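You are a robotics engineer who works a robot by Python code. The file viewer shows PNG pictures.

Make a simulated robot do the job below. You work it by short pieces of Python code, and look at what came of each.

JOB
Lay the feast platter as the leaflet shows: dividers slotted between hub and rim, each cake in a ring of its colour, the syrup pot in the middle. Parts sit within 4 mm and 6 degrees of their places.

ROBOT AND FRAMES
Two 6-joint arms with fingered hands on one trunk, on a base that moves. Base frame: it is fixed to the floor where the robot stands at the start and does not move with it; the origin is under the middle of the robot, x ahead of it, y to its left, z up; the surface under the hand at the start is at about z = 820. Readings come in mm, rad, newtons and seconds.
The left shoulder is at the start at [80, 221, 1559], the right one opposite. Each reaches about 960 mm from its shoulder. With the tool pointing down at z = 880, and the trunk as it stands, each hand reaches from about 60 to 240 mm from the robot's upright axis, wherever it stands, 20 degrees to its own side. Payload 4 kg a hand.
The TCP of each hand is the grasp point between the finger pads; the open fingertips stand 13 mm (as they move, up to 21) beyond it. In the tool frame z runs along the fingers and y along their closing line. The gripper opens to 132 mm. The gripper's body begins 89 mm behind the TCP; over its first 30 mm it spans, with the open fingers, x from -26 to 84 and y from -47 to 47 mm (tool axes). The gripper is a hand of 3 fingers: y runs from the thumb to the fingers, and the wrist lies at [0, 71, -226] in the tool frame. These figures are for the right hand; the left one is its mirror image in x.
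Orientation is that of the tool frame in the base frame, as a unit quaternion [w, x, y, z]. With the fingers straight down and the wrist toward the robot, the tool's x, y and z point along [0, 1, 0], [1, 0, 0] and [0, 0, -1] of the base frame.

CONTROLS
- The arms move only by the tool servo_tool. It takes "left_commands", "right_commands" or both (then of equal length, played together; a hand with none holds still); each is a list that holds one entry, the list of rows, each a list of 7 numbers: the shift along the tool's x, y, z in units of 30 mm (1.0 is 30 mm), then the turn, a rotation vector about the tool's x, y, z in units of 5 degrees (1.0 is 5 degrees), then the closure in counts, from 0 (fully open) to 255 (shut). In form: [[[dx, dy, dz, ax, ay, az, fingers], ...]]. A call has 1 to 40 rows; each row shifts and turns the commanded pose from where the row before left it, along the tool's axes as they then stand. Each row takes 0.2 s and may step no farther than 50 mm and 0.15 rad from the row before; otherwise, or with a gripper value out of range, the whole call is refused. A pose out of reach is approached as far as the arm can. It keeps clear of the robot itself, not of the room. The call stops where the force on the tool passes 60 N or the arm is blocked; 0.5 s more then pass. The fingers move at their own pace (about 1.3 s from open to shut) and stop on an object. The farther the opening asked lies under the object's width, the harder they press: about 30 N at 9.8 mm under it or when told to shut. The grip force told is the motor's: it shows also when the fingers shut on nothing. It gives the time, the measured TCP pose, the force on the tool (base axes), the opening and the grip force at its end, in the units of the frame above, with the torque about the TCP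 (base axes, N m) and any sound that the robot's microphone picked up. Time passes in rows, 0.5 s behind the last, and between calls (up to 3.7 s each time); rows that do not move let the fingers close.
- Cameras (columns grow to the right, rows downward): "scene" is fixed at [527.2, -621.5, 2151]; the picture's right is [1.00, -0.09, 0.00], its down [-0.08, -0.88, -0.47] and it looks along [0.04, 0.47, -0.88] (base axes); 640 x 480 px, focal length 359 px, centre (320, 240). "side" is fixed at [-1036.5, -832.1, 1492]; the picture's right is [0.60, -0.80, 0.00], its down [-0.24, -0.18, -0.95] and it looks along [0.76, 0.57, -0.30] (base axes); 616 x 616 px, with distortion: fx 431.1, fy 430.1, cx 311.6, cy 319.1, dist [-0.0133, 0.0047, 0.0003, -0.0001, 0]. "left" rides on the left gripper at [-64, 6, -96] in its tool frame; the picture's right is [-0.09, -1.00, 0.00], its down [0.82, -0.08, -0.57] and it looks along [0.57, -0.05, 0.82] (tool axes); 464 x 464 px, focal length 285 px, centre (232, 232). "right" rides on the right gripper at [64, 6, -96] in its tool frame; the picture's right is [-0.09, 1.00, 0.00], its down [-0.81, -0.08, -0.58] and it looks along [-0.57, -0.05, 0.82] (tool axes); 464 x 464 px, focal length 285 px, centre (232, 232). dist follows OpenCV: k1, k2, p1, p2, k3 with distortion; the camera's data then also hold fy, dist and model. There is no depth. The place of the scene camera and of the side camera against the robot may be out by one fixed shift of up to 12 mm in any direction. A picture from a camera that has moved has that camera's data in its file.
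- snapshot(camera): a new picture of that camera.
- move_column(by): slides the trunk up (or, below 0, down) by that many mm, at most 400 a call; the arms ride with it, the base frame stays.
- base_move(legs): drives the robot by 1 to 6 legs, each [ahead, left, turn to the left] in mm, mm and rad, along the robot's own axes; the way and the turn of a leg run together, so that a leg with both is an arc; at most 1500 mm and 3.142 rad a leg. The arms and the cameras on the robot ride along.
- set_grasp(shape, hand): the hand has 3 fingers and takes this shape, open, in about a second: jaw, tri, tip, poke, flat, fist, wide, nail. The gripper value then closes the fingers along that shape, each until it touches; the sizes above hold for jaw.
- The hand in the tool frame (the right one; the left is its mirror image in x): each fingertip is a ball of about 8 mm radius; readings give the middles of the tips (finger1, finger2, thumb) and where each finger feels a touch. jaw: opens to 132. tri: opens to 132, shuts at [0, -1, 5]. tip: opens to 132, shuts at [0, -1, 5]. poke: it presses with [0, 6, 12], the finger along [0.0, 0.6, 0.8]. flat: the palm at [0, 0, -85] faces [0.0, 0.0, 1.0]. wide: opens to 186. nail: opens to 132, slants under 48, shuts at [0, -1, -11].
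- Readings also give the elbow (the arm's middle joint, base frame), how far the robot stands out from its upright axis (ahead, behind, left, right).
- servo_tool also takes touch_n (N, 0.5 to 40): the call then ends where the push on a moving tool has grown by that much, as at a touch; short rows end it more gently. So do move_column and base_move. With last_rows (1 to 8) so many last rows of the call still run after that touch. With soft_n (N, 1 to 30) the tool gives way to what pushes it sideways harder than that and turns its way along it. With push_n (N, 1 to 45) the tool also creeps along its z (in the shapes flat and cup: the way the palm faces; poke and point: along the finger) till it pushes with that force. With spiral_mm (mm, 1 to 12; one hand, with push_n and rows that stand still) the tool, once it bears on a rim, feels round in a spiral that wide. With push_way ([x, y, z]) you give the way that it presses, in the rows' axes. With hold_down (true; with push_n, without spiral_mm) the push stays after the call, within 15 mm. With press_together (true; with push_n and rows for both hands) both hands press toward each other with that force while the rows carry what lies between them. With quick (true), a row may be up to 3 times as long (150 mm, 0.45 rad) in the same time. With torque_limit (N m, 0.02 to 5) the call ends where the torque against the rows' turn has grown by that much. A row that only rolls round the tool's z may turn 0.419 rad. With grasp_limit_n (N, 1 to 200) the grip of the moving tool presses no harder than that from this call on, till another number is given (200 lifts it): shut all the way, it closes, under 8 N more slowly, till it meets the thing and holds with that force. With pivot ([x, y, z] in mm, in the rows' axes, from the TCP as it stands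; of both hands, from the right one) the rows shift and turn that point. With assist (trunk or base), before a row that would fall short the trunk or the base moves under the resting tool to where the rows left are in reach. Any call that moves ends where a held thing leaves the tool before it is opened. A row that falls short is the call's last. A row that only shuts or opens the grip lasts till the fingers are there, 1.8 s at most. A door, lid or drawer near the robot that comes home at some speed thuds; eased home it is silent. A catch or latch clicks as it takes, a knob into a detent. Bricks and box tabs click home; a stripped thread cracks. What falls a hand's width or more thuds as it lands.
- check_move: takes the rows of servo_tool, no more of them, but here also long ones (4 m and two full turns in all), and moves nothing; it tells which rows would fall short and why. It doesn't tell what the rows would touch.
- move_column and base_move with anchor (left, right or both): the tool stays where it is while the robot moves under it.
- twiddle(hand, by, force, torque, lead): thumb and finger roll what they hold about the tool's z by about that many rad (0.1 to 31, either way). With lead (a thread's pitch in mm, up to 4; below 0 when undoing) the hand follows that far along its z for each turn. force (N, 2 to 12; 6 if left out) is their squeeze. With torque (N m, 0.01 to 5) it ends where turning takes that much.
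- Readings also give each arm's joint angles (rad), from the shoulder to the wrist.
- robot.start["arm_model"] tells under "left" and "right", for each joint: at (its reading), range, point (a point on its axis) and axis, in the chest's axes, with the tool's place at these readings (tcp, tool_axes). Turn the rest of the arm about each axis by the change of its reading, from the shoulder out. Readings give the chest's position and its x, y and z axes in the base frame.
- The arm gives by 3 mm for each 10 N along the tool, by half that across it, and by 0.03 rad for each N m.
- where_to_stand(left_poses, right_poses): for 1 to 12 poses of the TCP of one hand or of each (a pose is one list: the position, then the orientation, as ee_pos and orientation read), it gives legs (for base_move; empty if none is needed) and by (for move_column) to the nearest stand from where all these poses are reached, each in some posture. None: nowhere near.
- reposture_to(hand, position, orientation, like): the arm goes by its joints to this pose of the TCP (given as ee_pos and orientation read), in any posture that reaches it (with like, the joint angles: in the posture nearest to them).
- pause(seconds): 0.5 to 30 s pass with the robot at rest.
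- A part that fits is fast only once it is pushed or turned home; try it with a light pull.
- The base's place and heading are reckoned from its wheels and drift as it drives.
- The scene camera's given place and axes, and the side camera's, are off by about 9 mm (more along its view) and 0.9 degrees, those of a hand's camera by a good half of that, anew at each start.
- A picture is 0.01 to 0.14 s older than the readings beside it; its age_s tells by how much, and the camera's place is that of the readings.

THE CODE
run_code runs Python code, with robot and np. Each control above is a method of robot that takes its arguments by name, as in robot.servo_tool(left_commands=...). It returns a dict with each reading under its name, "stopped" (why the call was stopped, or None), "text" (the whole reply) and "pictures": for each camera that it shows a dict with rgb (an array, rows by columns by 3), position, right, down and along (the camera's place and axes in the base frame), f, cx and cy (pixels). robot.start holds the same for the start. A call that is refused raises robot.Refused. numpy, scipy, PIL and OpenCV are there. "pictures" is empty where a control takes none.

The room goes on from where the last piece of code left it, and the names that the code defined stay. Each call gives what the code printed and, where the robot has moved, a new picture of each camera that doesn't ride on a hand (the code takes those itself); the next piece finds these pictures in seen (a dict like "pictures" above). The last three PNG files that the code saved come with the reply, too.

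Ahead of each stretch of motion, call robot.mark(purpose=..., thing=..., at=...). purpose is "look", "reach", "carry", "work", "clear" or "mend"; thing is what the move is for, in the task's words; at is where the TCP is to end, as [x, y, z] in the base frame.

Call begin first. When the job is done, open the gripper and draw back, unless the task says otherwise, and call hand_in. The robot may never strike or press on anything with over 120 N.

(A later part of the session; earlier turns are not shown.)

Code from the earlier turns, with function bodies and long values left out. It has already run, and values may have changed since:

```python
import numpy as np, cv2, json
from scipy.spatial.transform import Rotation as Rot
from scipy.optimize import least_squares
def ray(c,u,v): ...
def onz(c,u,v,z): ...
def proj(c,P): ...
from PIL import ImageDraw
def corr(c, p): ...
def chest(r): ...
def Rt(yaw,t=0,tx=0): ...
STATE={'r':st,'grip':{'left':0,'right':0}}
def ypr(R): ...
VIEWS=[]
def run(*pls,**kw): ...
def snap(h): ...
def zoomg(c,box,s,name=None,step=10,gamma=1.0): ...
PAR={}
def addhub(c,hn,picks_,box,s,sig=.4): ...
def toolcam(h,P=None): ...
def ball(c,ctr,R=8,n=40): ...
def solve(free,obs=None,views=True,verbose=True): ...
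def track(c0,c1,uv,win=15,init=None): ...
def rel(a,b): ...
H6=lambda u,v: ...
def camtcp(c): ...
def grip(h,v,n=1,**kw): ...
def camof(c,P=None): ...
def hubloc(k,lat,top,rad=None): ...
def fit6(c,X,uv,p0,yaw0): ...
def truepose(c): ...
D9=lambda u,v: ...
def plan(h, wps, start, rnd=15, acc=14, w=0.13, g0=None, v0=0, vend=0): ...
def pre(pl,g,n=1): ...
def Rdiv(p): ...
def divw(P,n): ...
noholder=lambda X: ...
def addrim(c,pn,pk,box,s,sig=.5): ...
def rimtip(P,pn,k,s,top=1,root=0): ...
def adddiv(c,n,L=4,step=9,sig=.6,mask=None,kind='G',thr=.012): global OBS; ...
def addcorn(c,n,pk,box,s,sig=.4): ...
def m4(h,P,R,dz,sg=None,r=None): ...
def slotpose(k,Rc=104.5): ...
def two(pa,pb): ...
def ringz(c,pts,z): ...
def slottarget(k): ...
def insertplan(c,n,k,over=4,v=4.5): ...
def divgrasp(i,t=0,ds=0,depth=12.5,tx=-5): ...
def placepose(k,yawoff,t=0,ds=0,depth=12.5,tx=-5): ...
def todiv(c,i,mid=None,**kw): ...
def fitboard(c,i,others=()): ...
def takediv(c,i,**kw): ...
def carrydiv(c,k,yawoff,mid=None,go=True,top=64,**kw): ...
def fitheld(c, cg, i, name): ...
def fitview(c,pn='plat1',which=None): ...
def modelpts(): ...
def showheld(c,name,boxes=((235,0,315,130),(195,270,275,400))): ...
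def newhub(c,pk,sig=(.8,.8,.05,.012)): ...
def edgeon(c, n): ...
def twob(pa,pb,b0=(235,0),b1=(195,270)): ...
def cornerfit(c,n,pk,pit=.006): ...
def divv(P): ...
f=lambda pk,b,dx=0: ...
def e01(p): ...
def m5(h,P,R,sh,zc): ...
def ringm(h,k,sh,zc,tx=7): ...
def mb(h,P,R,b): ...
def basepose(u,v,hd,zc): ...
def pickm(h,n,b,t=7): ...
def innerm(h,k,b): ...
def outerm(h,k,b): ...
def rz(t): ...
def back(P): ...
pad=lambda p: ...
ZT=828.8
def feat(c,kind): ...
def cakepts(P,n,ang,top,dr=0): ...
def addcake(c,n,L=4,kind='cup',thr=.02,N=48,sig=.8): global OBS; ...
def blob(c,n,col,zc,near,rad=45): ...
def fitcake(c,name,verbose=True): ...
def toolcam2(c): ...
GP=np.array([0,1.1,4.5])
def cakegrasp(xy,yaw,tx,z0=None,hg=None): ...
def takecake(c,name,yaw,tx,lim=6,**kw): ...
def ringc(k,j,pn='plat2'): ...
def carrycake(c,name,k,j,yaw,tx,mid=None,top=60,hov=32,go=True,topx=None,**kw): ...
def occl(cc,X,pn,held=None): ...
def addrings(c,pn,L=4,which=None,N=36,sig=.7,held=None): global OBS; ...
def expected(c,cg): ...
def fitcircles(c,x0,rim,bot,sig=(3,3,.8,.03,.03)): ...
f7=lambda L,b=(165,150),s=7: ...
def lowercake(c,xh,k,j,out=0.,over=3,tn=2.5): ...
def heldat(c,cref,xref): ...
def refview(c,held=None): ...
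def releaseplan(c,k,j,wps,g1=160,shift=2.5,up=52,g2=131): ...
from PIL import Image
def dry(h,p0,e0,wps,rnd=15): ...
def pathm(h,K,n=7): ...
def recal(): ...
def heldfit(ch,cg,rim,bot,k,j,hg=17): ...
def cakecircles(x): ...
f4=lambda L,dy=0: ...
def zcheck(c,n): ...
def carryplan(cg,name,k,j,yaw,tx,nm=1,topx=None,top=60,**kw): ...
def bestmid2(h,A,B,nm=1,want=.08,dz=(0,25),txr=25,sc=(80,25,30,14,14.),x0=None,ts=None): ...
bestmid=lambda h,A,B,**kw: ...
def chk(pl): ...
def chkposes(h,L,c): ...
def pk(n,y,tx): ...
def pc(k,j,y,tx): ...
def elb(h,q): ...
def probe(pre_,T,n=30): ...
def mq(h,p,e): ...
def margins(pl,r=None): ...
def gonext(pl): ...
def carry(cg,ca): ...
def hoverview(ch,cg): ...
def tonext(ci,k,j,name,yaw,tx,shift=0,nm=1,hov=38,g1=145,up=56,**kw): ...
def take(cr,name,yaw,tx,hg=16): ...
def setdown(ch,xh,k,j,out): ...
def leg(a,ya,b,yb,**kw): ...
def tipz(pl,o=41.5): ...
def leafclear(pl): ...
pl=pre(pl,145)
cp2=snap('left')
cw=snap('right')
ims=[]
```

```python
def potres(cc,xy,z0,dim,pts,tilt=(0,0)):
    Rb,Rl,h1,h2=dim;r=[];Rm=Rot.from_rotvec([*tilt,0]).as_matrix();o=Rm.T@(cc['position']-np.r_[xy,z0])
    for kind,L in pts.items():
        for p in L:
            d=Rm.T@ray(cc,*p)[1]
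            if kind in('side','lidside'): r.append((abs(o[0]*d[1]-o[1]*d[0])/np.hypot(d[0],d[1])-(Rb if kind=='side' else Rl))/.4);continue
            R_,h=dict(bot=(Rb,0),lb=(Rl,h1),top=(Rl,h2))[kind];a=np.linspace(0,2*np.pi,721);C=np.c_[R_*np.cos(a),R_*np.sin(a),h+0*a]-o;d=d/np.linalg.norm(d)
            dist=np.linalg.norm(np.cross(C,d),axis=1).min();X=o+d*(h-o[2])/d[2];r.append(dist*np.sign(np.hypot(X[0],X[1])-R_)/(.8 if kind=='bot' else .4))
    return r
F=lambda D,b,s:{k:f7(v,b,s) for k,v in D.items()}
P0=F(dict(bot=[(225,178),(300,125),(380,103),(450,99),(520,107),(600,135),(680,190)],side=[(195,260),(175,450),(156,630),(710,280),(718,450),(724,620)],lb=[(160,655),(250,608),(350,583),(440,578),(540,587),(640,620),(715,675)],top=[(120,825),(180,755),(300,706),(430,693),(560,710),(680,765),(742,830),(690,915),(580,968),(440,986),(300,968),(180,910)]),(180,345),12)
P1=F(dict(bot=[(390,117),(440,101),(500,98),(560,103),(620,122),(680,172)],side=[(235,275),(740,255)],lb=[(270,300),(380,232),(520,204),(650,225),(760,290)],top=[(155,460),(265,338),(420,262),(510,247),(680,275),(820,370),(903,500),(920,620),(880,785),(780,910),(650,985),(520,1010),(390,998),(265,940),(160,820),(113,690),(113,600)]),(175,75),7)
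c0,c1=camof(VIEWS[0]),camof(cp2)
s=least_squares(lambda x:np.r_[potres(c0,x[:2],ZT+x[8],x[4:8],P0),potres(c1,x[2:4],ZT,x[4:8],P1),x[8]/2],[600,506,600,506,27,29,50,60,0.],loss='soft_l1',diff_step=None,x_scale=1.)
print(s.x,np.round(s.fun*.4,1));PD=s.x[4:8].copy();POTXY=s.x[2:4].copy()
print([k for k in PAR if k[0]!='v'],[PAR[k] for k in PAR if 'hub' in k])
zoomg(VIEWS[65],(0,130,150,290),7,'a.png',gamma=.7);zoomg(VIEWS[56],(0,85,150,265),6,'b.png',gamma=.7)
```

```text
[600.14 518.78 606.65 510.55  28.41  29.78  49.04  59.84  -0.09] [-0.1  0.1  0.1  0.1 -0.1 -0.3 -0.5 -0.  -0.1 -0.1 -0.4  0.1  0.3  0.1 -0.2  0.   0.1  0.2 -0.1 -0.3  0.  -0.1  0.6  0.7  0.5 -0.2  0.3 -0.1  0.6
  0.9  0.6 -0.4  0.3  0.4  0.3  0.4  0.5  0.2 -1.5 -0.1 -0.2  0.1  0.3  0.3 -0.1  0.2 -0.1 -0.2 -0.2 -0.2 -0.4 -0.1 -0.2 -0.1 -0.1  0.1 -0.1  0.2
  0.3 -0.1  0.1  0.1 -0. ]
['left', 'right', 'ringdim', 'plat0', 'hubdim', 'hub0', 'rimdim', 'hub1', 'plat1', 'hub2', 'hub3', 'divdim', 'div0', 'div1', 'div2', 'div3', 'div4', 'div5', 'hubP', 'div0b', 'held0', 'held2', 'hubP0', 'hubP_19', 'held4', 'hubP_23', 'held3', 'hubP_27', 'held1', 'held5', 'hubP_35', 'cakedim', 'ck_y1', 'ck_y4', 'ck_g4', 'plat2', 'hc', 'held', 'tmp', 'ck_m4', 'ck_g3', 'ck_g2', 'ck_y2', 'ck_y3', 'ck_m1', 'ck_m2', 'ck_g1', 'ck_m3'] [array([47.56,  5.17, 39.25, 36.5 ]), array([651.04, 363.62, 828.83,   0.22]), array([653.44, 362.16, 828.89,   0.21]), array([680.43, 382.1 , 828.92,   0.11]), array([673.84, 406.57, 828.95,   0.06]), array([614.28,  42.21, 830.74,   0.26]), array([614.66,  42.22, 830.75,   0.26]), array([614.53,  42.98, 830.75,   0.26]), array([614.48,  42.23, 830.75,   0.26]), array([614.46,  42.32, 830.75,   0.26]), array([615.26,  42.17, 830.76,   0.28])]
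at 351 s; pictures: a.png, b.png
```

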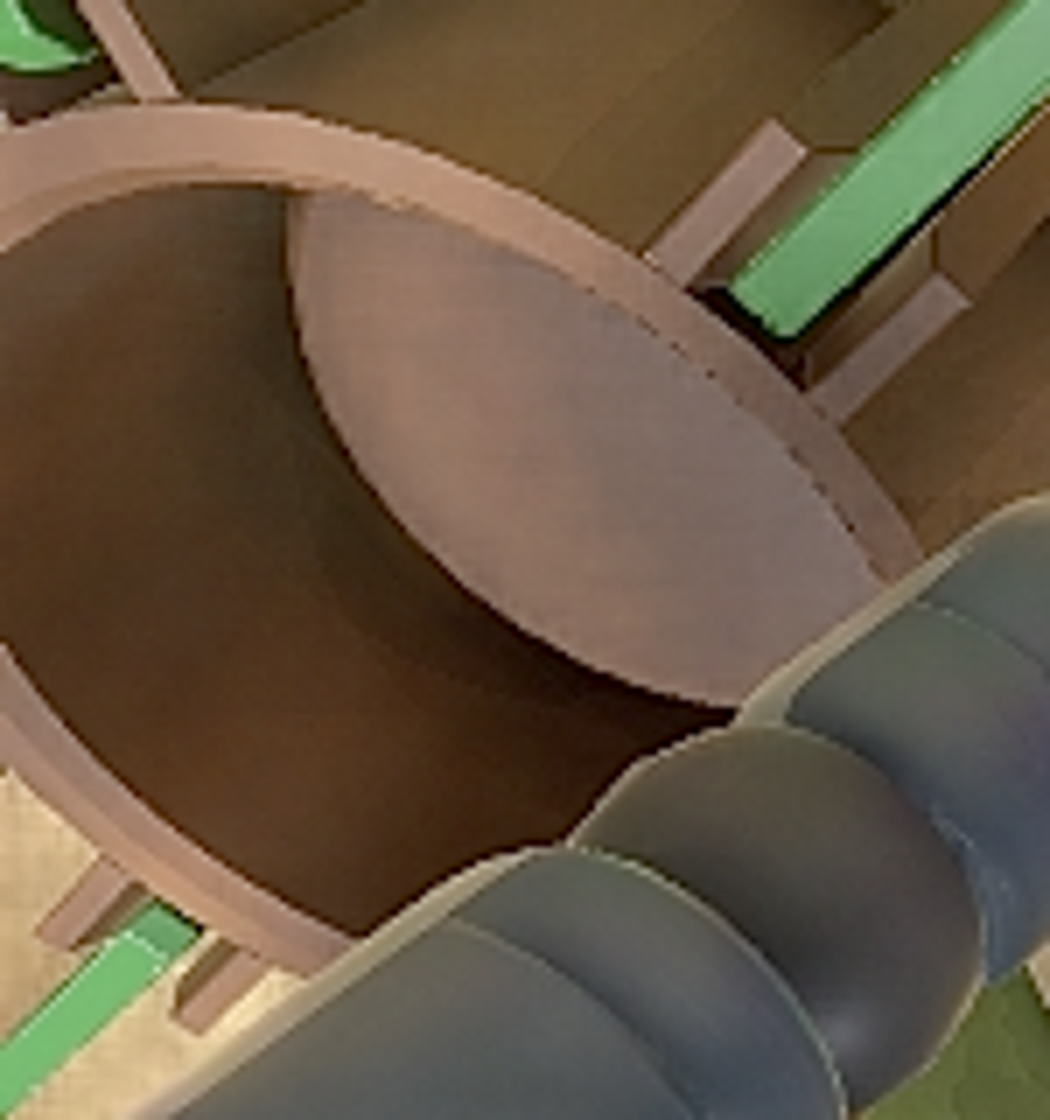

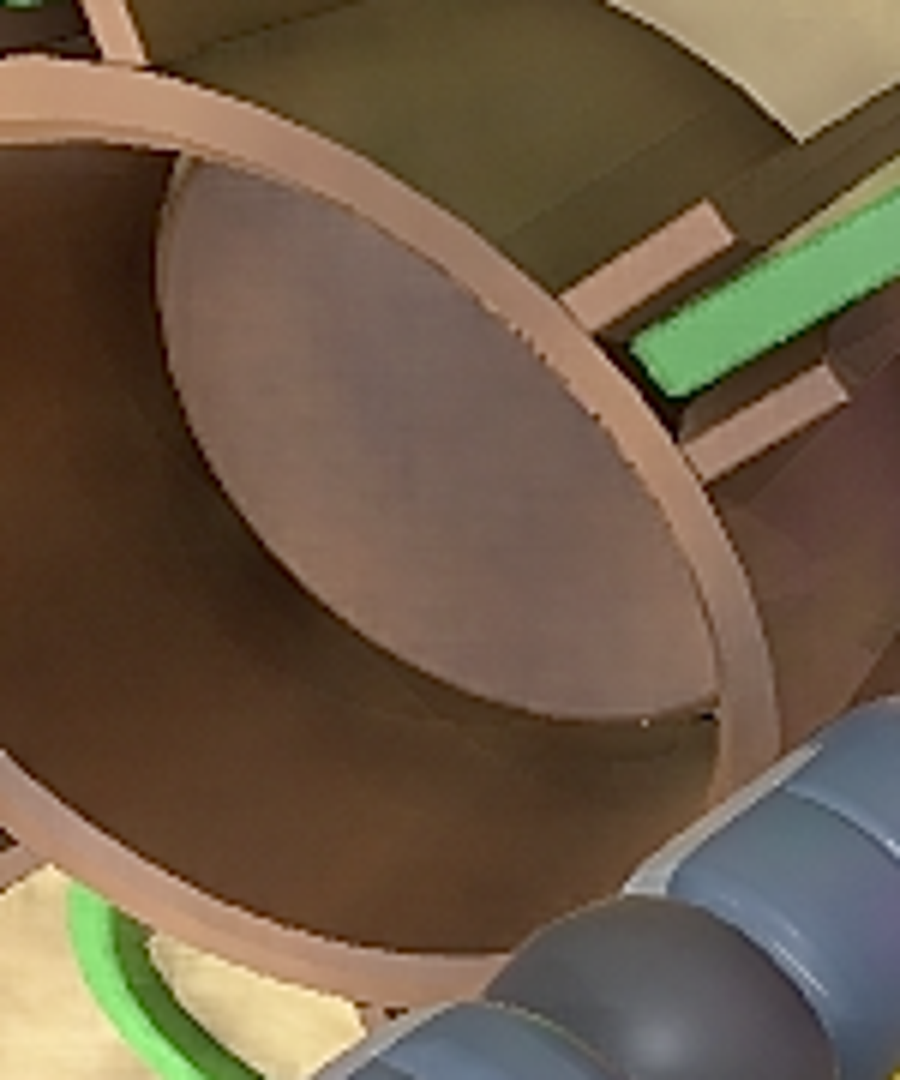

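```python
H65=F(dict(o=[(20,125),(150,101),(300,117),(450,162),(600,232),(780,365),(900,520),(20,775),(150,880),(290,968)],i=[(10,245),(120,192),(250,184),(400,205),(590,288),(715,378),(850,525),(10,660),(130,790),(250,880),(350,935)],b=[(287,250),(300,370),(370,490),(470,590),(600,672),(720,706)]),(0,130),7)
H56=F(dict(o=[(20,56),(200,80),(380,168),(550,285),(700,470),(765,630),(780,720),(20,830),(130,915),(260,975),(370,1003)],i=[(20,146),(150,147),(300,185),(430,262),(520,335),(630,465),(700,595),(720,720),(708,810),(10,760),(130,860),(260,922),(420,952)],b=[(175,170),(157,270),(180,410),(260,540),(380,650),(500,707),(620,722),(710,712)]),(0,85),6)
def hubres(cc,x,H):
    r=[]
    for kd,L in H.items():
        c_,R_,z=dict(o=(x[:2],x[2],x[4]),i=(x[:2],x[3],x[5]),b=(x[6:8],x[8],x[9]))[kd]
        r+=[np.linalg.norm(onz(cc,*p,z)[:2]-c_)-R_ for p in L]
    return r
s=least_squares(lambda x:np.r_[hubres(camof(VIEWS[65]),x,H65),hubres(camof(VIEWS[56]),x,H56)]/.3,[615,42,36,32,870,869,616,41,30,839.],loss='soft_l1');print(s.x,np.round(s.fun*.3,1),PAR['plat2']);HUBX=s.x.copy()
cp_,cR=chest(STATE['r'])
for y in (80,90,100,110,120,135,150,165):
    print(y,'pick',[round(mq('left',np.r_[POTXY,z],(y,0,0))[0],2) for z in (886,937,950)],'place',[round(mq('left',np.r_[616,41,z],(y,0,0))[0],2) for z in (896,930,950)])
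```

```text
[616.55  41.35  35.84  31.16 870.05 868.79 616.46  40.93  29.   837.26] [-1.1 -0.9 -0.9 -0.7 -0.2  0.4  0.2 -0.4 -0.5  0.2 -1.3 -1.2 -1.2 -0.6 -0.1  0.2  0.8 -0.6 -0.6 -0.3  0.1 -0.2  0.5  0.2 -0.1  0.  -0.4 -0.4  0.
 -0.2  0.5  0.6  0.4  0.5 -0.4  0.9  1.   0.8 -0.7 -0.5  0.1  0.   0.1  0.1  0.5  0.4  0.6  0.3  1.3  1.   0.2  0.3 -0.2  0.1 -0.   0.1 -0.1 -0.5
  0.2] [616.23  41.03 832.43  -0.27]
80 pick [np.float64(-0.01), np.float64(-0.17), np.float64(-0.21)] place [np.float64(0.71), np.float64(0.67), np.float64(0.62)]
90 pick [np.float64(0.03), np.float64(-0.12), np.float64(-0.16)] place [np.float64(0.72), np.float64(0.7), np.float64(0.63)]
100 pick [np.float64(0.08), np.float64(-0.07), np.float64(-0.1)] place [np.float64(0.75), np.float64(0.68), np.float64(0.61)]
110 pick [np.float64(0.14), np.float64(0.0), np.float64(-0.03)] place [np.float64(0.74), np.float64(0.66), np.float64(0.6)]
120 pick [np.float64(0.21), np.float64(0.08), np.float64(0.05)] place [np.float64(0.53), np.float64(0.48), np.float64(0.45)]
135 pick [np.float64(0.34), np.float64(0.22), np.float64(0.19)] place [np.float64(0.03), np.float64(0.02), np.float64(0.01)]
150 pick [np.float64(0.49), np.float64(0.37), np.float64(0.34)] place [np.float64(0.23), np.float64(0.2), np.float64(0.18)]
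165 pick [np.float64(0.61), np.float64(0.54), np.float64(0.51)] place [np.float64(0.68), np.float64(0.62), np.float64(0.59)]
at 351 s; pictures: none, as the robot has not moved
```

```python
R_=Rt(135,0,0);gp=np.r_[POTXY,ZT+44.5]-R_@GP;p0,R0=truepose(cp2);print(gp,p0)
pl=plan('left',[(gp+[0,0,32],(135,0,0),None,5),(gp,None,None,5)],(p0,R0),v0=5,vend=5);m=margins(pl)
if m>.04:
    robot.mark(purpose='reach',thing='syrup pot',at=gp.tolist())
    r=run(pl,touch_n=3)
    if not r['stopped']:
        r=grip('left',255,1,grasp_limit_n=10)
    cq=snap('left');print(truepose(cq)[0]);zoomg(cq,(0,0,464,464),2,'a.png',gamma=.8)
```

```text
[607.43 509.77 877.8 ] [601.34 507.43 936.88]
rows 12 margins [0.22, 0.24, 0.25, 0.26, 0.28, 0.29, 0.3, 0.31, 0.33, 0.34, 0.35, 0.36] max joint step 0.02
t 354.0 stopped: None | pos [606.6 510.  876.7] ypr [134.92  -0.11   0.04] F [0.8, 0.4, -0.6] open 77.8 grip 0.1 chest z 1583.1 {}
t 355.8 stopped: None | pos [606.7 509.7 877.3] ypr [134.92  -0.11   0.04] F [0.1, -0.6, 0.5] open 50.1 grip 10.2 chest z 1583.1 {'left_touch': [[-8.3, 29.2, 4.6], [10.1, 27.5, 5.1], [0.1, -26.6, 3.1]]}
[[-11.7, 33.4, 4.2], [12.0, 32.5, 4.4], [0.6, -32.3, 4.1]]
[605.5  510.23 877.09]
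at 356 s; pictures: scene, side, a.png
```

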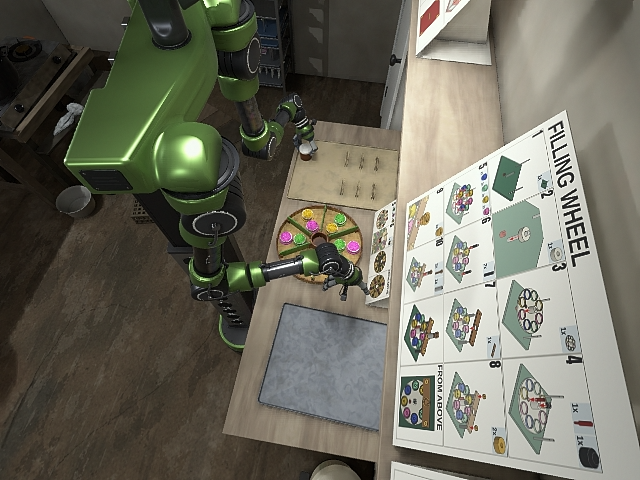

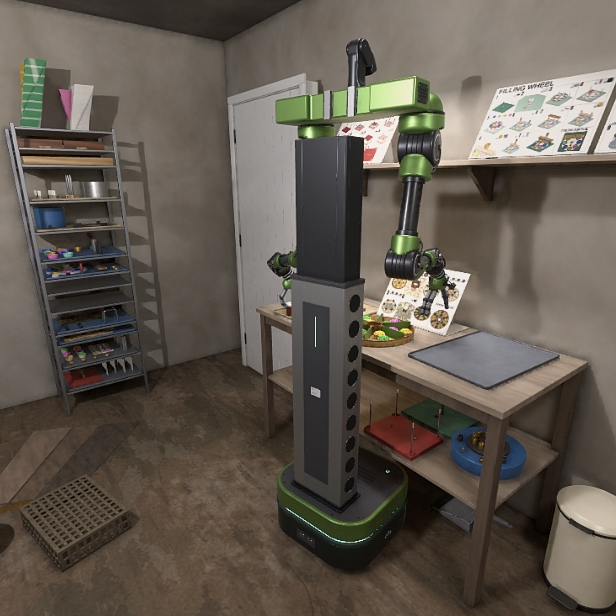

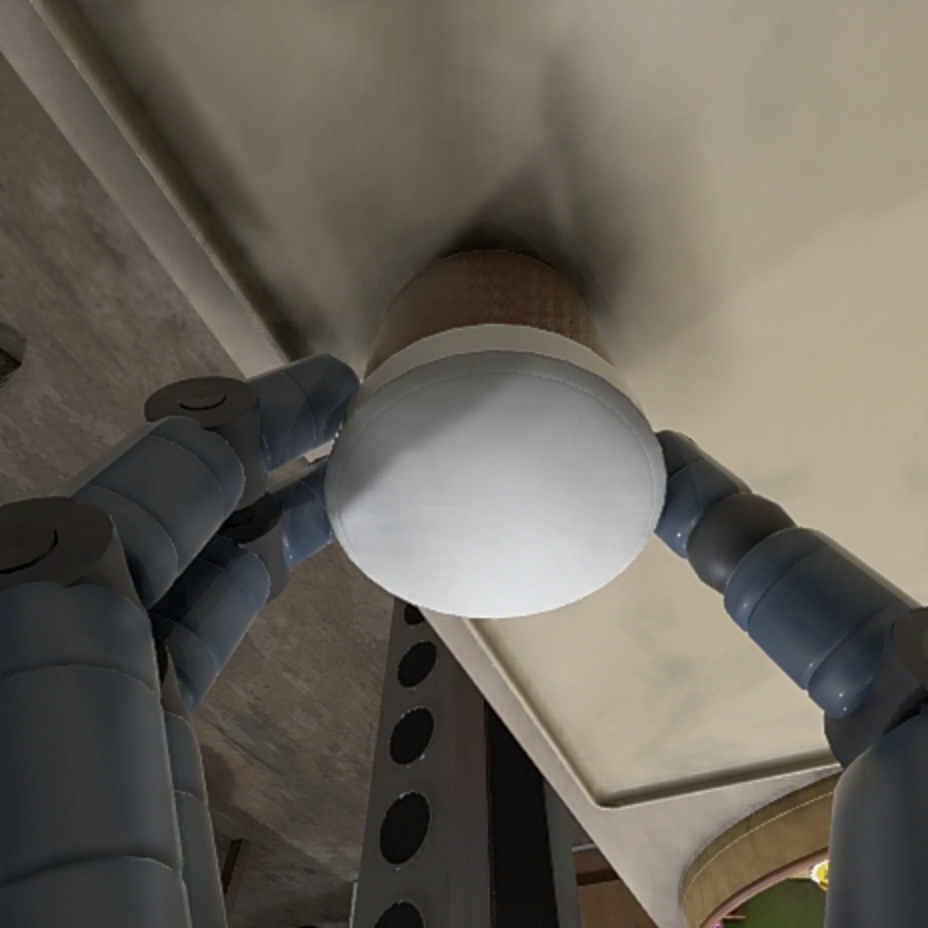

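```python
p0,R0=truepose(cq);HC=np.array([616.3,41.3]);YP=104.5;Rp=Rt(YP,0,0);hT=p0[2]-ZT
ph=np.r_[HC,870+10+hT]-Rp@np.array([0,1.1,0]);d=(ph-p0)*[1,1,0];d/=np.linalg.norm(d);zt=871.6+16+hT
pl=plan('left',[(p0+[0,0,16],None,None,9),(np.r_[(p0+20*d)[:2],zt],None,None,26),(np.r_[(ph-14*d)[:2],zt],(YP,0,0),None,36),(ph,(YP,0,0),None,10)],(p0,R0),rnd=[7,20,10,0,0],acc=10);m=margins(pl);leafclear(pl)
print([round(mq('left',p,ypr(R))[0],2) for p,R in pl['poses']],np.round([p for p,R in pl['poses']]).tolist())
zoomg(cq,(155,115,345,320),5,'a.png',gamma=.6)
```

```text
rows 20 margins [0.34, 0.32, 0.3, 0.25, 0.23, 0.24, 0.26, 0.3, 0.34, 0.4, 0.47, 0.56, 0.59, 0.59, 0.6, 0.61, 0.63, 0.64, 0.66, 0.68] max joint step 0.18
CHECK: left hand would fall short: row 11, 12, 13, 14, 15, 16, 17, 18, 19, 20 (row 11: the arm would meet the robot's body; short by 17.0 mm and 0.017 rad; another posture of the arm reaches the last pose; with assist the robot looks for a place from which the rows are in reach)
left fingertips at the last
leaflet clearance [375, 376, 375, 372, 359, 332, 307, 284, 265, 249, 239, 231, 223, 214, 206, 198, 192, 188, 185, 182] wall 341
[np.float64(0.34), np.float64(0.32), np.float64(0.3), np.float64(0.25), np.float64(0.23), np.float64(0.24), np.float64(0.26), np.float64(0.27), np.float64(0.09), np.float64(-0.07), np.float64(-0.18), np.float64(-0.15), np.float64(-0.0), np.float64(0.21), np.float64(0.42), np.float64(0.6), np.float64(0.63), np.float64(0.64), np.float64(0.66), np.float64(0.68)] [[605.0, 510.0, 884.0], [606.0, 509.0, 893.0], [606.0, 505.0, 905.0], [606.0, 494.0, 925.0], [606.0, 471.0, 936.0], [607.0, 438.0, 936.0], [608.0, 404.0, 936.0], [609.0, 369.0, 936.0], [610.0, 335.0, 936.0], [610.0, 301.0, 936.0], [611.0, 266.0, 936.0], [612.0, 232.0, 936.0], [613.0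, 197.0, 936.0], [614.0, 163.0, 936.0], [614.0, 129.0, 936.0], [615.0, 96.0, 936.0], [616.0, 71.0, 936.0], [616.0, 55.0, 935.0], [616.0, 46.0, 932.0], [617.0, 40.0, 928.0]]
at 356 s; pictures: scene, side, a.png
```

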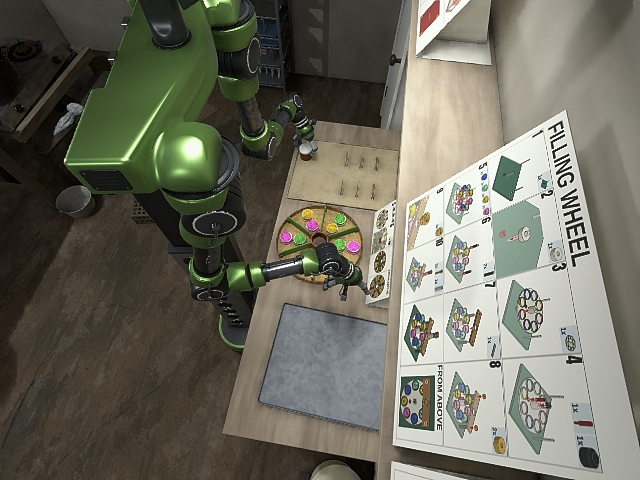

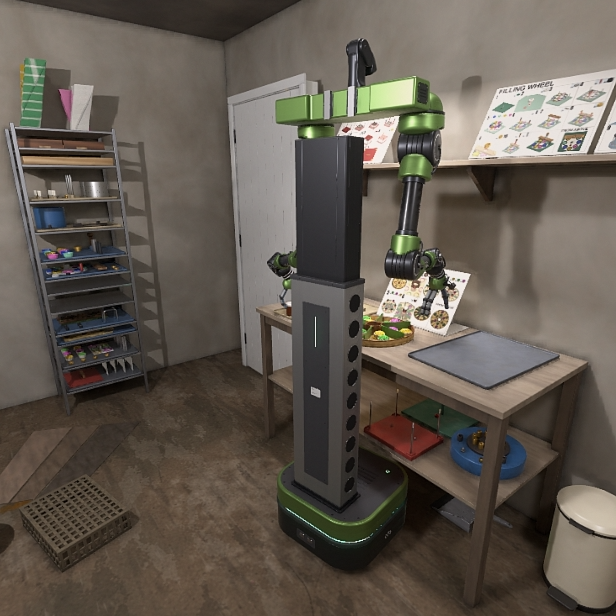

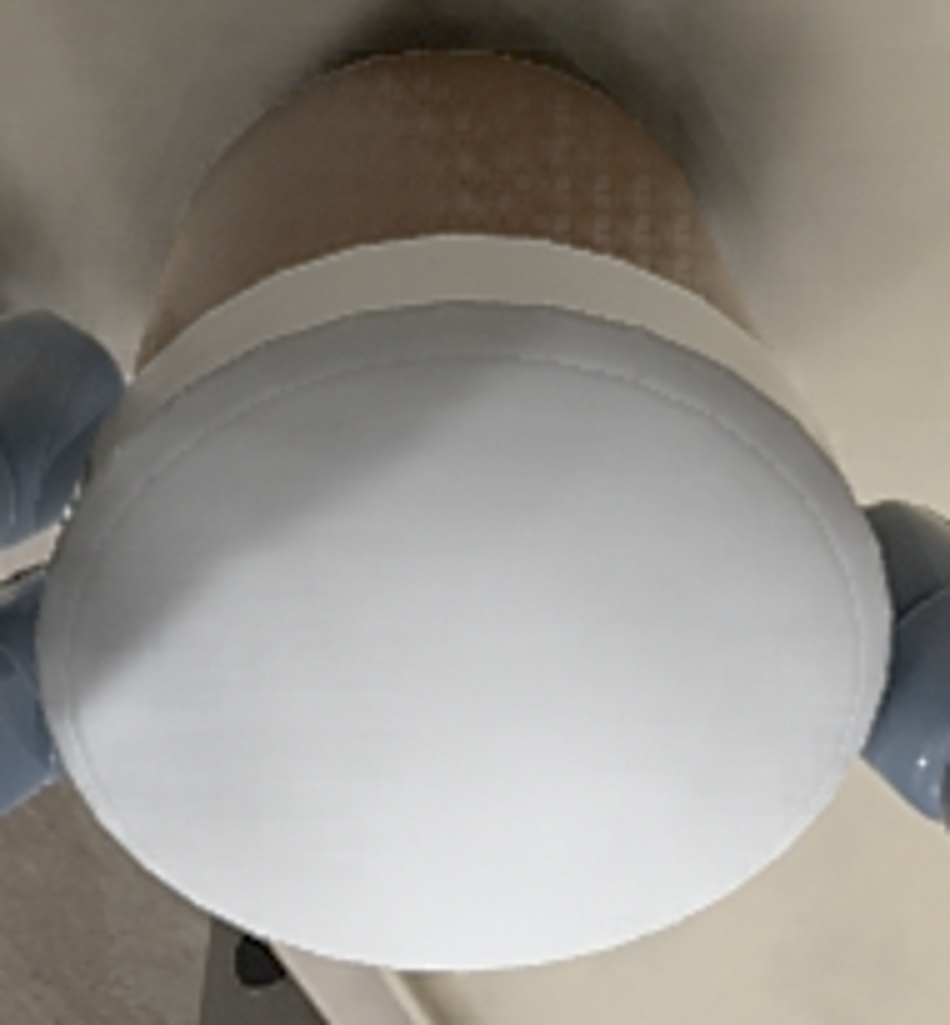

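```python
P2=F(dict(bot=[(250,115),(340,62),(450,48),(540,60),(620,105)],side=[(180,230),(150,320),(710,235),(750,320)],lb=[(160,355),(250,285),(350,248),(470,233),(580,250),(680,287),(760,345)],top=[(110,465),(200,378),(340,320),(470,299),(620,322),(760,388),(850,490),(890,620),(865,745),(770,860),(640,940),(480,970),(330,955),(210,912),(85,810),(38,650),(48,565)]),(155,115),5)
ccq=camof(cq);xq0=np.r_[POTXY,ZT,0,0]
s=least_squares(lambda x:np.r_[potres(ccq,x[:2],x[2],PD,P2,x[3:5]),(x-xq0)/[3,3,1,.03,.03]],xq0,loss='soft_l1',x_scale=[1,1,1,.01,.01]);xq=s.x;print(xq,np.degrees(xq[3:]),np.round(s.fun*.4,1),'in tool',R0.T@(xq[:3]-p0))
K=bestmid('left',np.r_[(p0+20*d)[:2],zt,135,0,0],np.r_[(ph-14*d)[:2],zt,YP,0,0],want=.15,txr=.01,dz=(0,.01),sc=(80,25,15,14,14))
k=K[0];d1=(k[:3]-p0)*[1,1,0];d1/=np.linalg.norm(d1);d2=(ph-k[:3])*[1,1,0];d2/=np.linalg.norm(d2)
pl=plan('left',[(p0+[0,0,16],None,None,9),(np.r_[(p0+20*d1)[:2],zt],None,None,26),(k[:3],(k[3],0,0),None,36),(np.r_[(ph-14*d2)[:2],zt],(YP,0,0),None,36),(ph,(YP,0,0),None,10)],(p0,R0),rnd=[7,20,60,10,0,0],acc=10);m=margins(pl);leafclear(pl)
print(m,[round(float(mq('left',p,ypr(R))[0]),2) for p,R in pl['poses']],np.round([p for p,R in pl['poses']]).tolist())
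```

```text
[605.31 511.98 829.69   0.    -0.01] [ 0.09 -0.41] [ 0.2  0.2 -0.1  0.1  0.1 -0.1 -0.   0.1  0.1 -0.2  0.1  0.   0.1 -0.2 -0.1 -0.1 -0.3  0.1  0.1  0.3  0.1  0.2 -0.1 -0.1  0.1 -0.2  0.2  0.1 -0.1
  0.1  0.4 -0.2  0.1 -0.2  0.2  0.4  0.  -0.1] in tool [-1.02  1.41 47.4 ]
min margin 0.15 offsets [[60.6, 0.0, -2.2, -0.0, 0.0]]
rows 20 margins [0.34, 0.32, 0.3, 0.26, 0.25, 0.27, 0.3, 0.34, 0.38, 0.43, 0.49, 0.55, 0.62, 0.64, 0.63, 0.63, 0.64, 0.65, 0.66, 0.68] max joint step 0.16
leaflet clearance [375, 376, 374, 369, 351, 319, 286, 256, 227, 204, 189, 184, 184, 184, 185, 185, 185, 184, 183, 182] wall 339
0.25 [0.34, 0.32, 0.3, 0.26, 0.25, 0.27, 0.3, 0.34, 0.33, 0.26, 0.19, 0.16, 0.17, 0.26, 0.4, 0.56, 0.64, 0.65, 0.66, 0.68] [[605.0, 510.0, 885.0], [606.0, 509.0, 893.0], [607.0, 504.0, 906.0], [610.0, 494.0, 926.0], [617.0, 470.0, 936.0], [626.0, 437.0, 936.0], [635.0, 403.0, 936.0], [645.0, 370.0, 936.0], [654.0, 336.0, 936.0], [662.0, 302.0, 936.0], [664.0, 267.0, 936.0], [661.0, 232.0, 936.0], [654.0, 198.0, 936.0], [646.0, 164.0, 936.0], [638.0, 130.0, 936.0], [630.0, 96.0, 936.0], [624.0, 71.0, 936.0], [620.0, 55.0, 935.0], [618.0, 46.0, 932.0], [617.0, 40.0, 928.0]]
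at 356 s; pictures: scene, side
```

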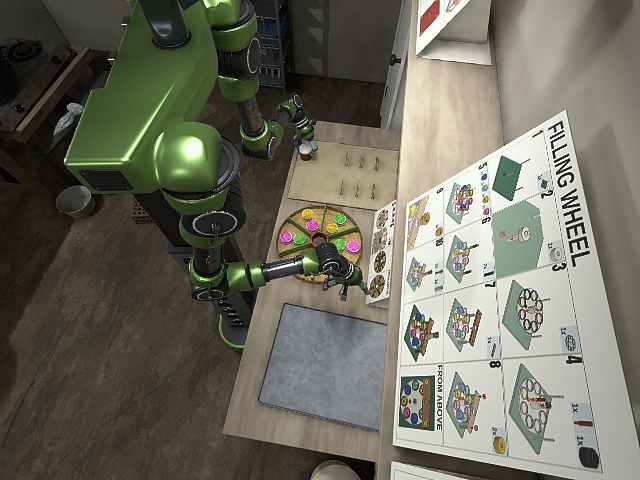

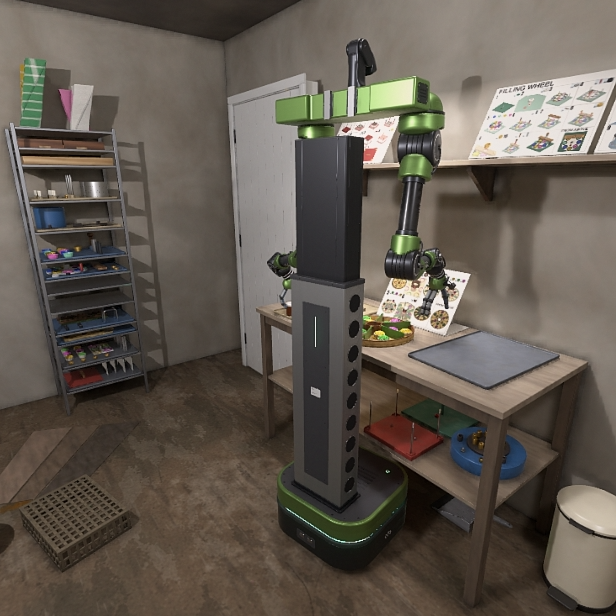

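```python
robot.mark(purpose='carry',thing='syrup pot',at=[616.5,40.2,884.7])
r=run(pl);print('out of reach' in r['text'])
cph=snap('left');cw=snap('right')
zoomg(cph,(0,0,464,464),2,'a.png',gamma=.8);zoomg(cw,(300,290,464,464),6,'b.png',gamma=.8)
```

```text
t 361.1 stopped: None | pos [618.   39.  929.1] ypr [104.48   0.33  -0.16] F [0.4, 0.2, -2.2] open 50.0 grip 10.5 chest z 1584.2 {'left_touch': [[-8.1, 29.5, 5.4], [9.8, 27.2, 5.0], [-0.7, -28.2, 1.9]]}
False
at 361 s; pictures: scene, side, a.png, b.png
```

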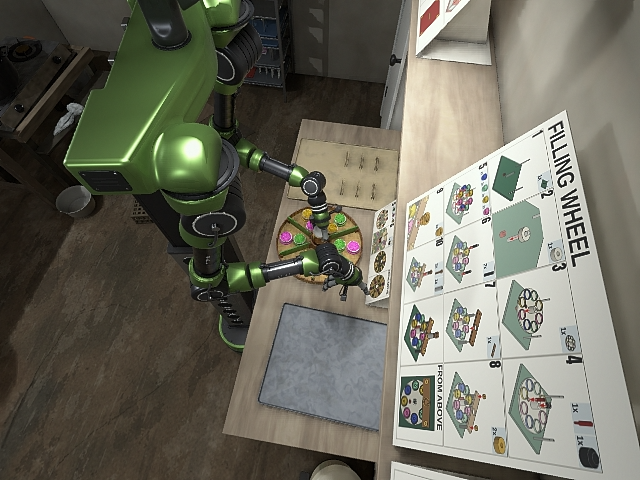

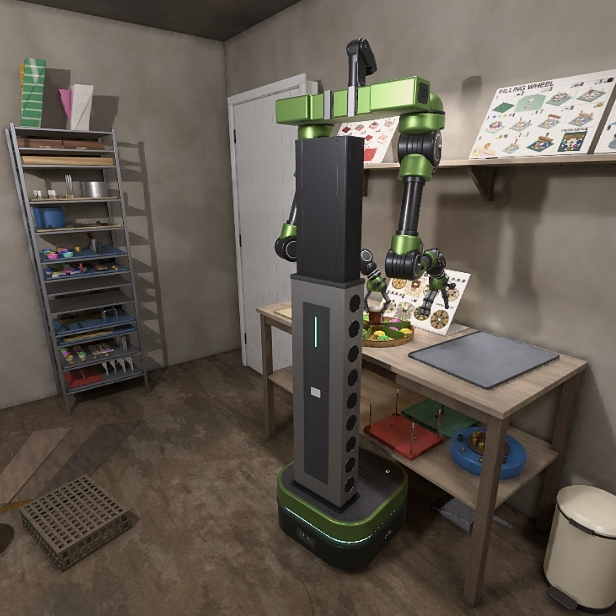

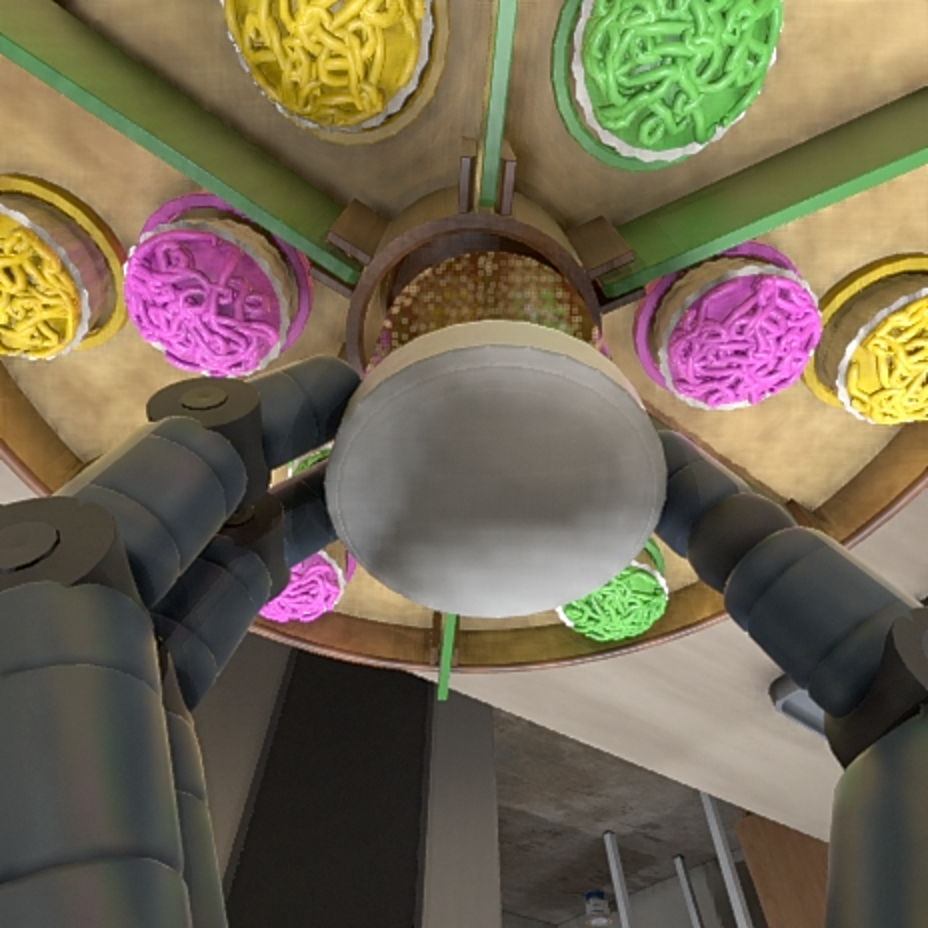

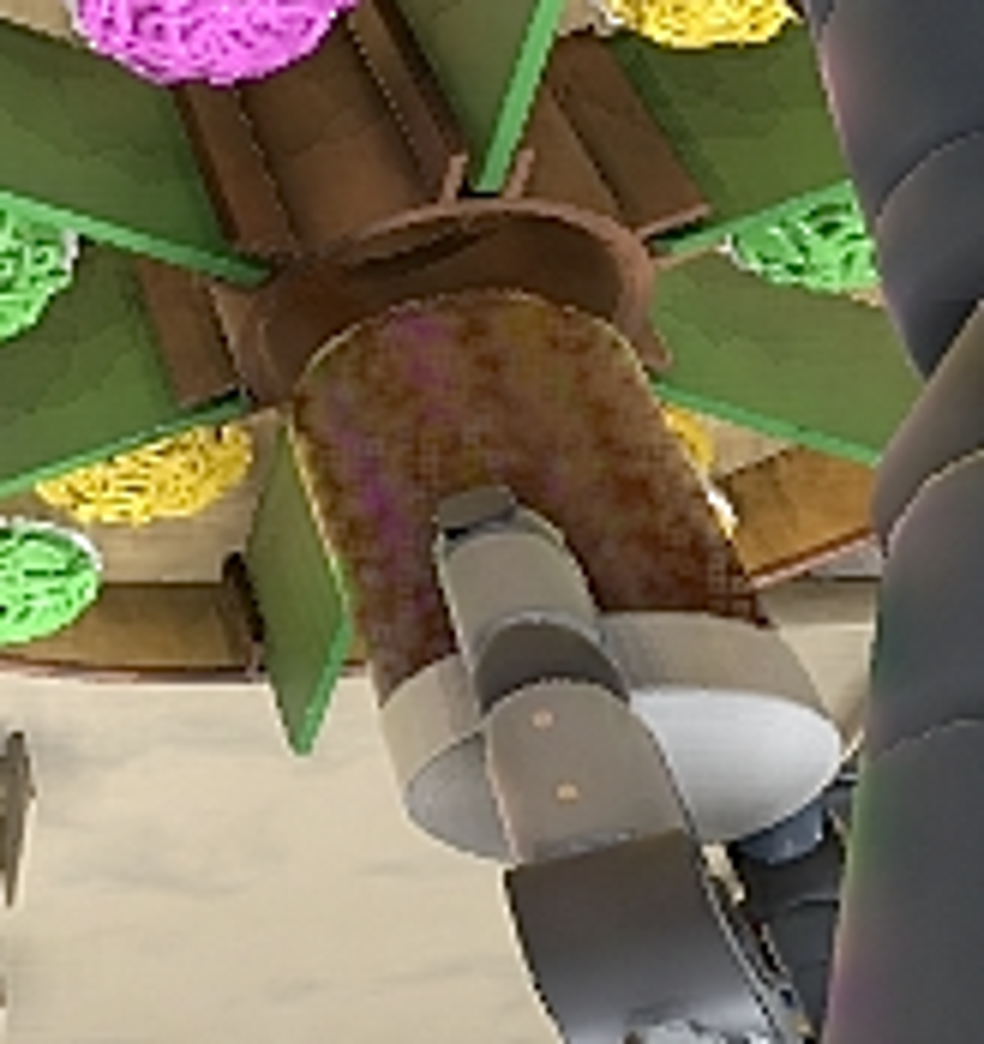

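```python
refview(cph);zoomg(cph,(155,95,345,320),5,'a.png',gamma=.6)
```

```text
[('rings', 94, 57, 0.27)]
view corr [ 1.25  0.01 -1.95]
at 361 s; pictures: a.png
```

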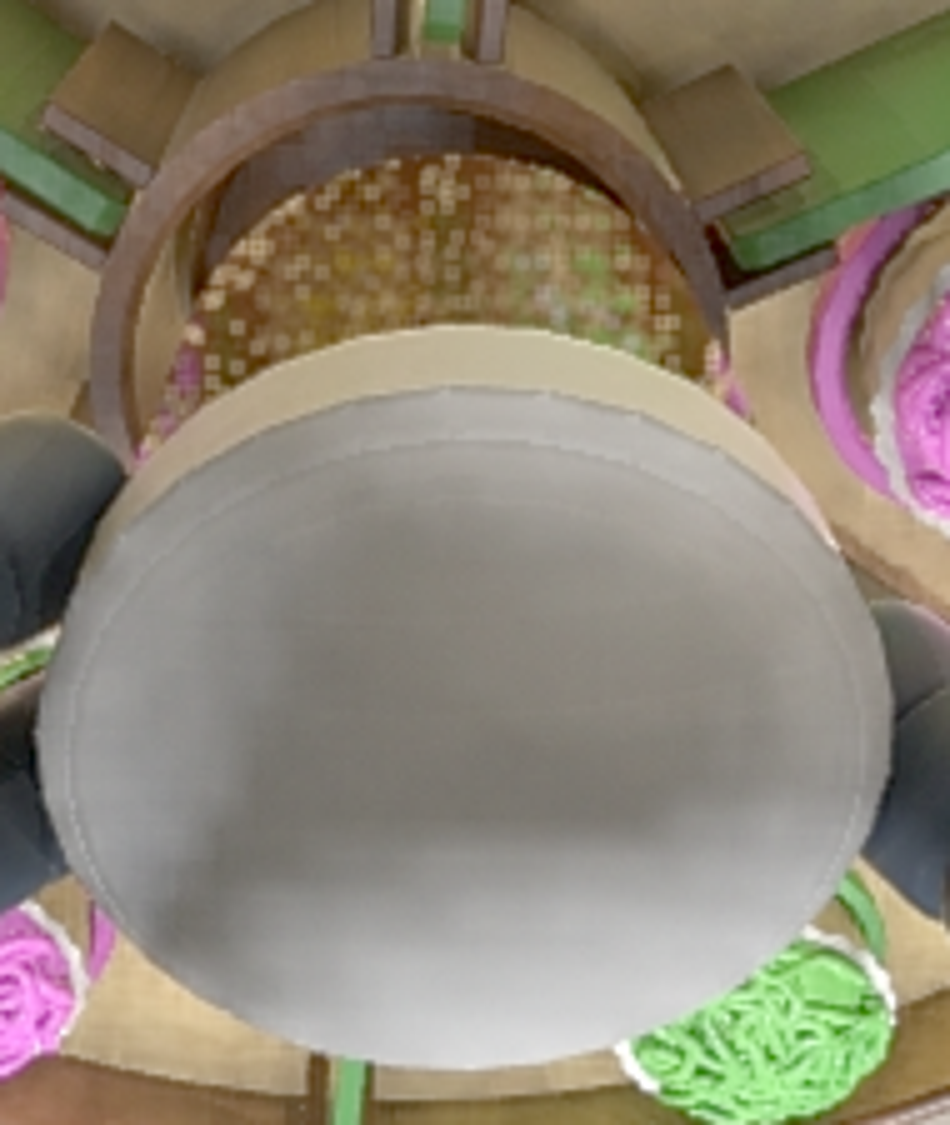

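```python
P3=F(dict(bot=[(225,255),(290,197),(380,163),(460,154),(550,168),(630,213)],side=[(175,370),(145,440),(715,345),(748,415)],lb=[(160,445),(250,378),(350,340),(470,323),(580,340),(680,378),(760,435)],top=[(115,550),(200,472),(340,408),(470,388),(635,413),(780,490),(850,575),(893,720),(865,845),(770,955),(640,1037),(480,1069),(330,1053),(210,1008),(85,905),(38,745),(48,660)]),(155,95),5)
HH=F(dict(o=[(90,390),(100,280),(150,180),(230,112),(330,72),(430,60),(530,80),(620,130),(690,205),(728,310)],i=[(136,400),(140,320),(185,220),(260,150),(340,116),(420,107),(510,124),(600,175),(660,243)]),(155,95),5)
def fitpot(c,P,H,x0):
    cc=camof(c)
    s=least_squares(lambda x:np.r_[potres(cc,x[:2],x[2],PD,P,x[3:5]),(x-x0)/[3,3,1.,.03,.03]],x0,loss='soft_l1',x_scale=[1,1,1,.01,.01]);xp=s.x
    def f(x):
        y=HUBX.copy();y[:2]=x[:2];y[4:6]+=x[2];return np.r_[np.array(hubres(cc,y,H))/.4,x[2]/.7]
    t=least_squares(f,[616.3,41.3,0.],loss='soft_l1')
    print('pot',xp[:3],'tilt',np.degrees(xp[3:]),'hub',t.x,'off',xp[:2]-t.x[:2],'res',np.round(np.median(np.abs(s.fun))*.4,2),np.round(t.fun*.4,1));return xp,t.x
x0=heldat(cph,cq,xq);print(x0)
xp,hx=fitpot(cph,P3,HH,x0)
refview(cw)
P4=F(dict(bot=[(300,385),(345,330),(420,297),(500,291),(570,308),(630,345)],side=[(310,500),(350,610),(378,690),(690,470),(745,590)],lb=[(400,685),(450,657),(640,612),(720,614),(775,630)],top=[(405,800),(430,765),(480,735),(660,688),(750,690),(820,715),(842,755),(810,800),(740,836),(500,862),(435,843)]),(300,290),6)
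H4=F(dict(o=[(245,310),(290,265),(400,215),(500,198),(580,208),(635,238),(655,280),(245,385)],i=[(262,335),(310,277),(400,232),(490,217),(570,225),(612,255),(620,295),(272,375)]),(300,290),6)
xw,hw=fitpot(cw,P4,H4,xp)
```

```text
[618.76  40.28 883.14   0.    -0.01]
pot [618.57  39.73 882.82] tilt [-0.56  0.9 ] hub [615.87  42.16   0.77] off [ 2.7  -2.43] res 0.09 [ 0.2  0.3  0.4  0.1 -0.2 -0.  -0.   0.   0.3  0.1  0.1 -0.1 -0.2 -0.1 -0.1 -0.1 -0.1  0.   0.4  0.4]
[('rings', 95, 37, 0.28)]
view corr [ 0.07 -0.51  0.71]
pot [619.06  41.45 882.57] tilt [-0.27  0.73] hub [616.22  41.93   0.02] off [ 2.84 -0.48] res 0.18 [ 0.8  0.5  0.1  0.7  0.5  0.3  0.1  0.1 -0.2 -1.9 -1.9 -1.4 -0.2 -0.2 -0.3 -0.2  0. ]
at 361 s; pictures: none, as the robot has not moved
```

```python
p0,R0=truepose(cph);dxy=np.array([-2.6,2.2,0]);dzp=882.3-837.3
pl=plan('left',[(p0+dxy+[0,0,-5],None,None,3.2),(p0+dxy+[0,0,-16],None,None,4),(p0+dxy+[0,0,-dzp+6],None,None,5),(p0+dxy+[0,0,-dzp-3.5],None,None,2.5)],(p0,R0),rnd=1,v0=3)
if margins(pl)>.04:
    r=run(pl,touch_n=3);print(r['text'][-900:] if r['stopped'] else '')
    cpi=snap('left');cw=snap('right');print(truepose(cpi)[0]-p0,np.array(r['left_ee_pos'])-cph['r']['left_ee_pos'])
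    zoomg(cpi,(0,0,464,464),2,'a.png',gamma=.8);zoomg(cw,(300,290,464,464),6,'b.png',gamma=.8)
```

```text
rows 14 margins [0.68, 0.69, 0.7, 0.71, 0.73, 0.74, 0.75, 0.75, 0.76, 0.76, 0.76, 0.76, 0.77, 0.77] max joint step 0.02
t 364.3 stopped: stopped in row 14 (left hand): the force on the tool changed by as much as was asked; the commanded pose now lies on the row's line, as far along as the tool got | pos [614.9  41.5 886.7] ypr [104.48   0.23  -0.03] F [-0.1, 0.4, 0.1] open 49.8 grip 9.1 chest z 1584.2 {'left_touch': [[-9.0, 28.1, 5.2], [10.2, 26.0, 5.1], [0.1, -27.3, 2.9]]}
[312.7, 270.6, 1222.7]
right_ee_pos: [679.8, -214.8, 962.7]
right_orientation: [-0.001, -0.602, 0.798, 0.0]
right_wrist_force: [0.0, 0.2, 0.0]
right_ft_torque: [0.02, -0.01, 0.01]
right_opening: 131.0
right_grasp_force: 0.1
right_shape: jaw
right_fingertips: [[12.0, 74.0, 5.3], [-11.7, 74.4, 5.0], [0.5, -75.4, 4.2]]
right_joint angles: [-0.204, -0.375, 0.0, 1.963, -0.307, -0.955, -2.653]
right_elbow: [270.2, -235.1, 1222.8]
left joints allow a turn about the tool's z of: [1.92, -0.524]
trunk travel left (down, up): [-837.0, 3.0]
robot x, y, heading: [310.6, 2.4, -0.089]
stands out: [472.0, 290.0, 335.0, 306.0]
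chest position: [314.0, 3.4, 1584.2]
chest axes: [[0.9961, -0.0884, -0.0008], [0.0884, 0.9961, 0.0], [0.0008, 0.0, 1.0]]
stopped in row 14 (left hand): the force on the tool changed by as much as was asked; the commanded pose now lies on the row's line, as far along as the tool got
[ -3.87   2.84 -43.09] [ -3.1   2.5 -42.4]
at 364 s; pictures: scene, side, a.png, b.png
```

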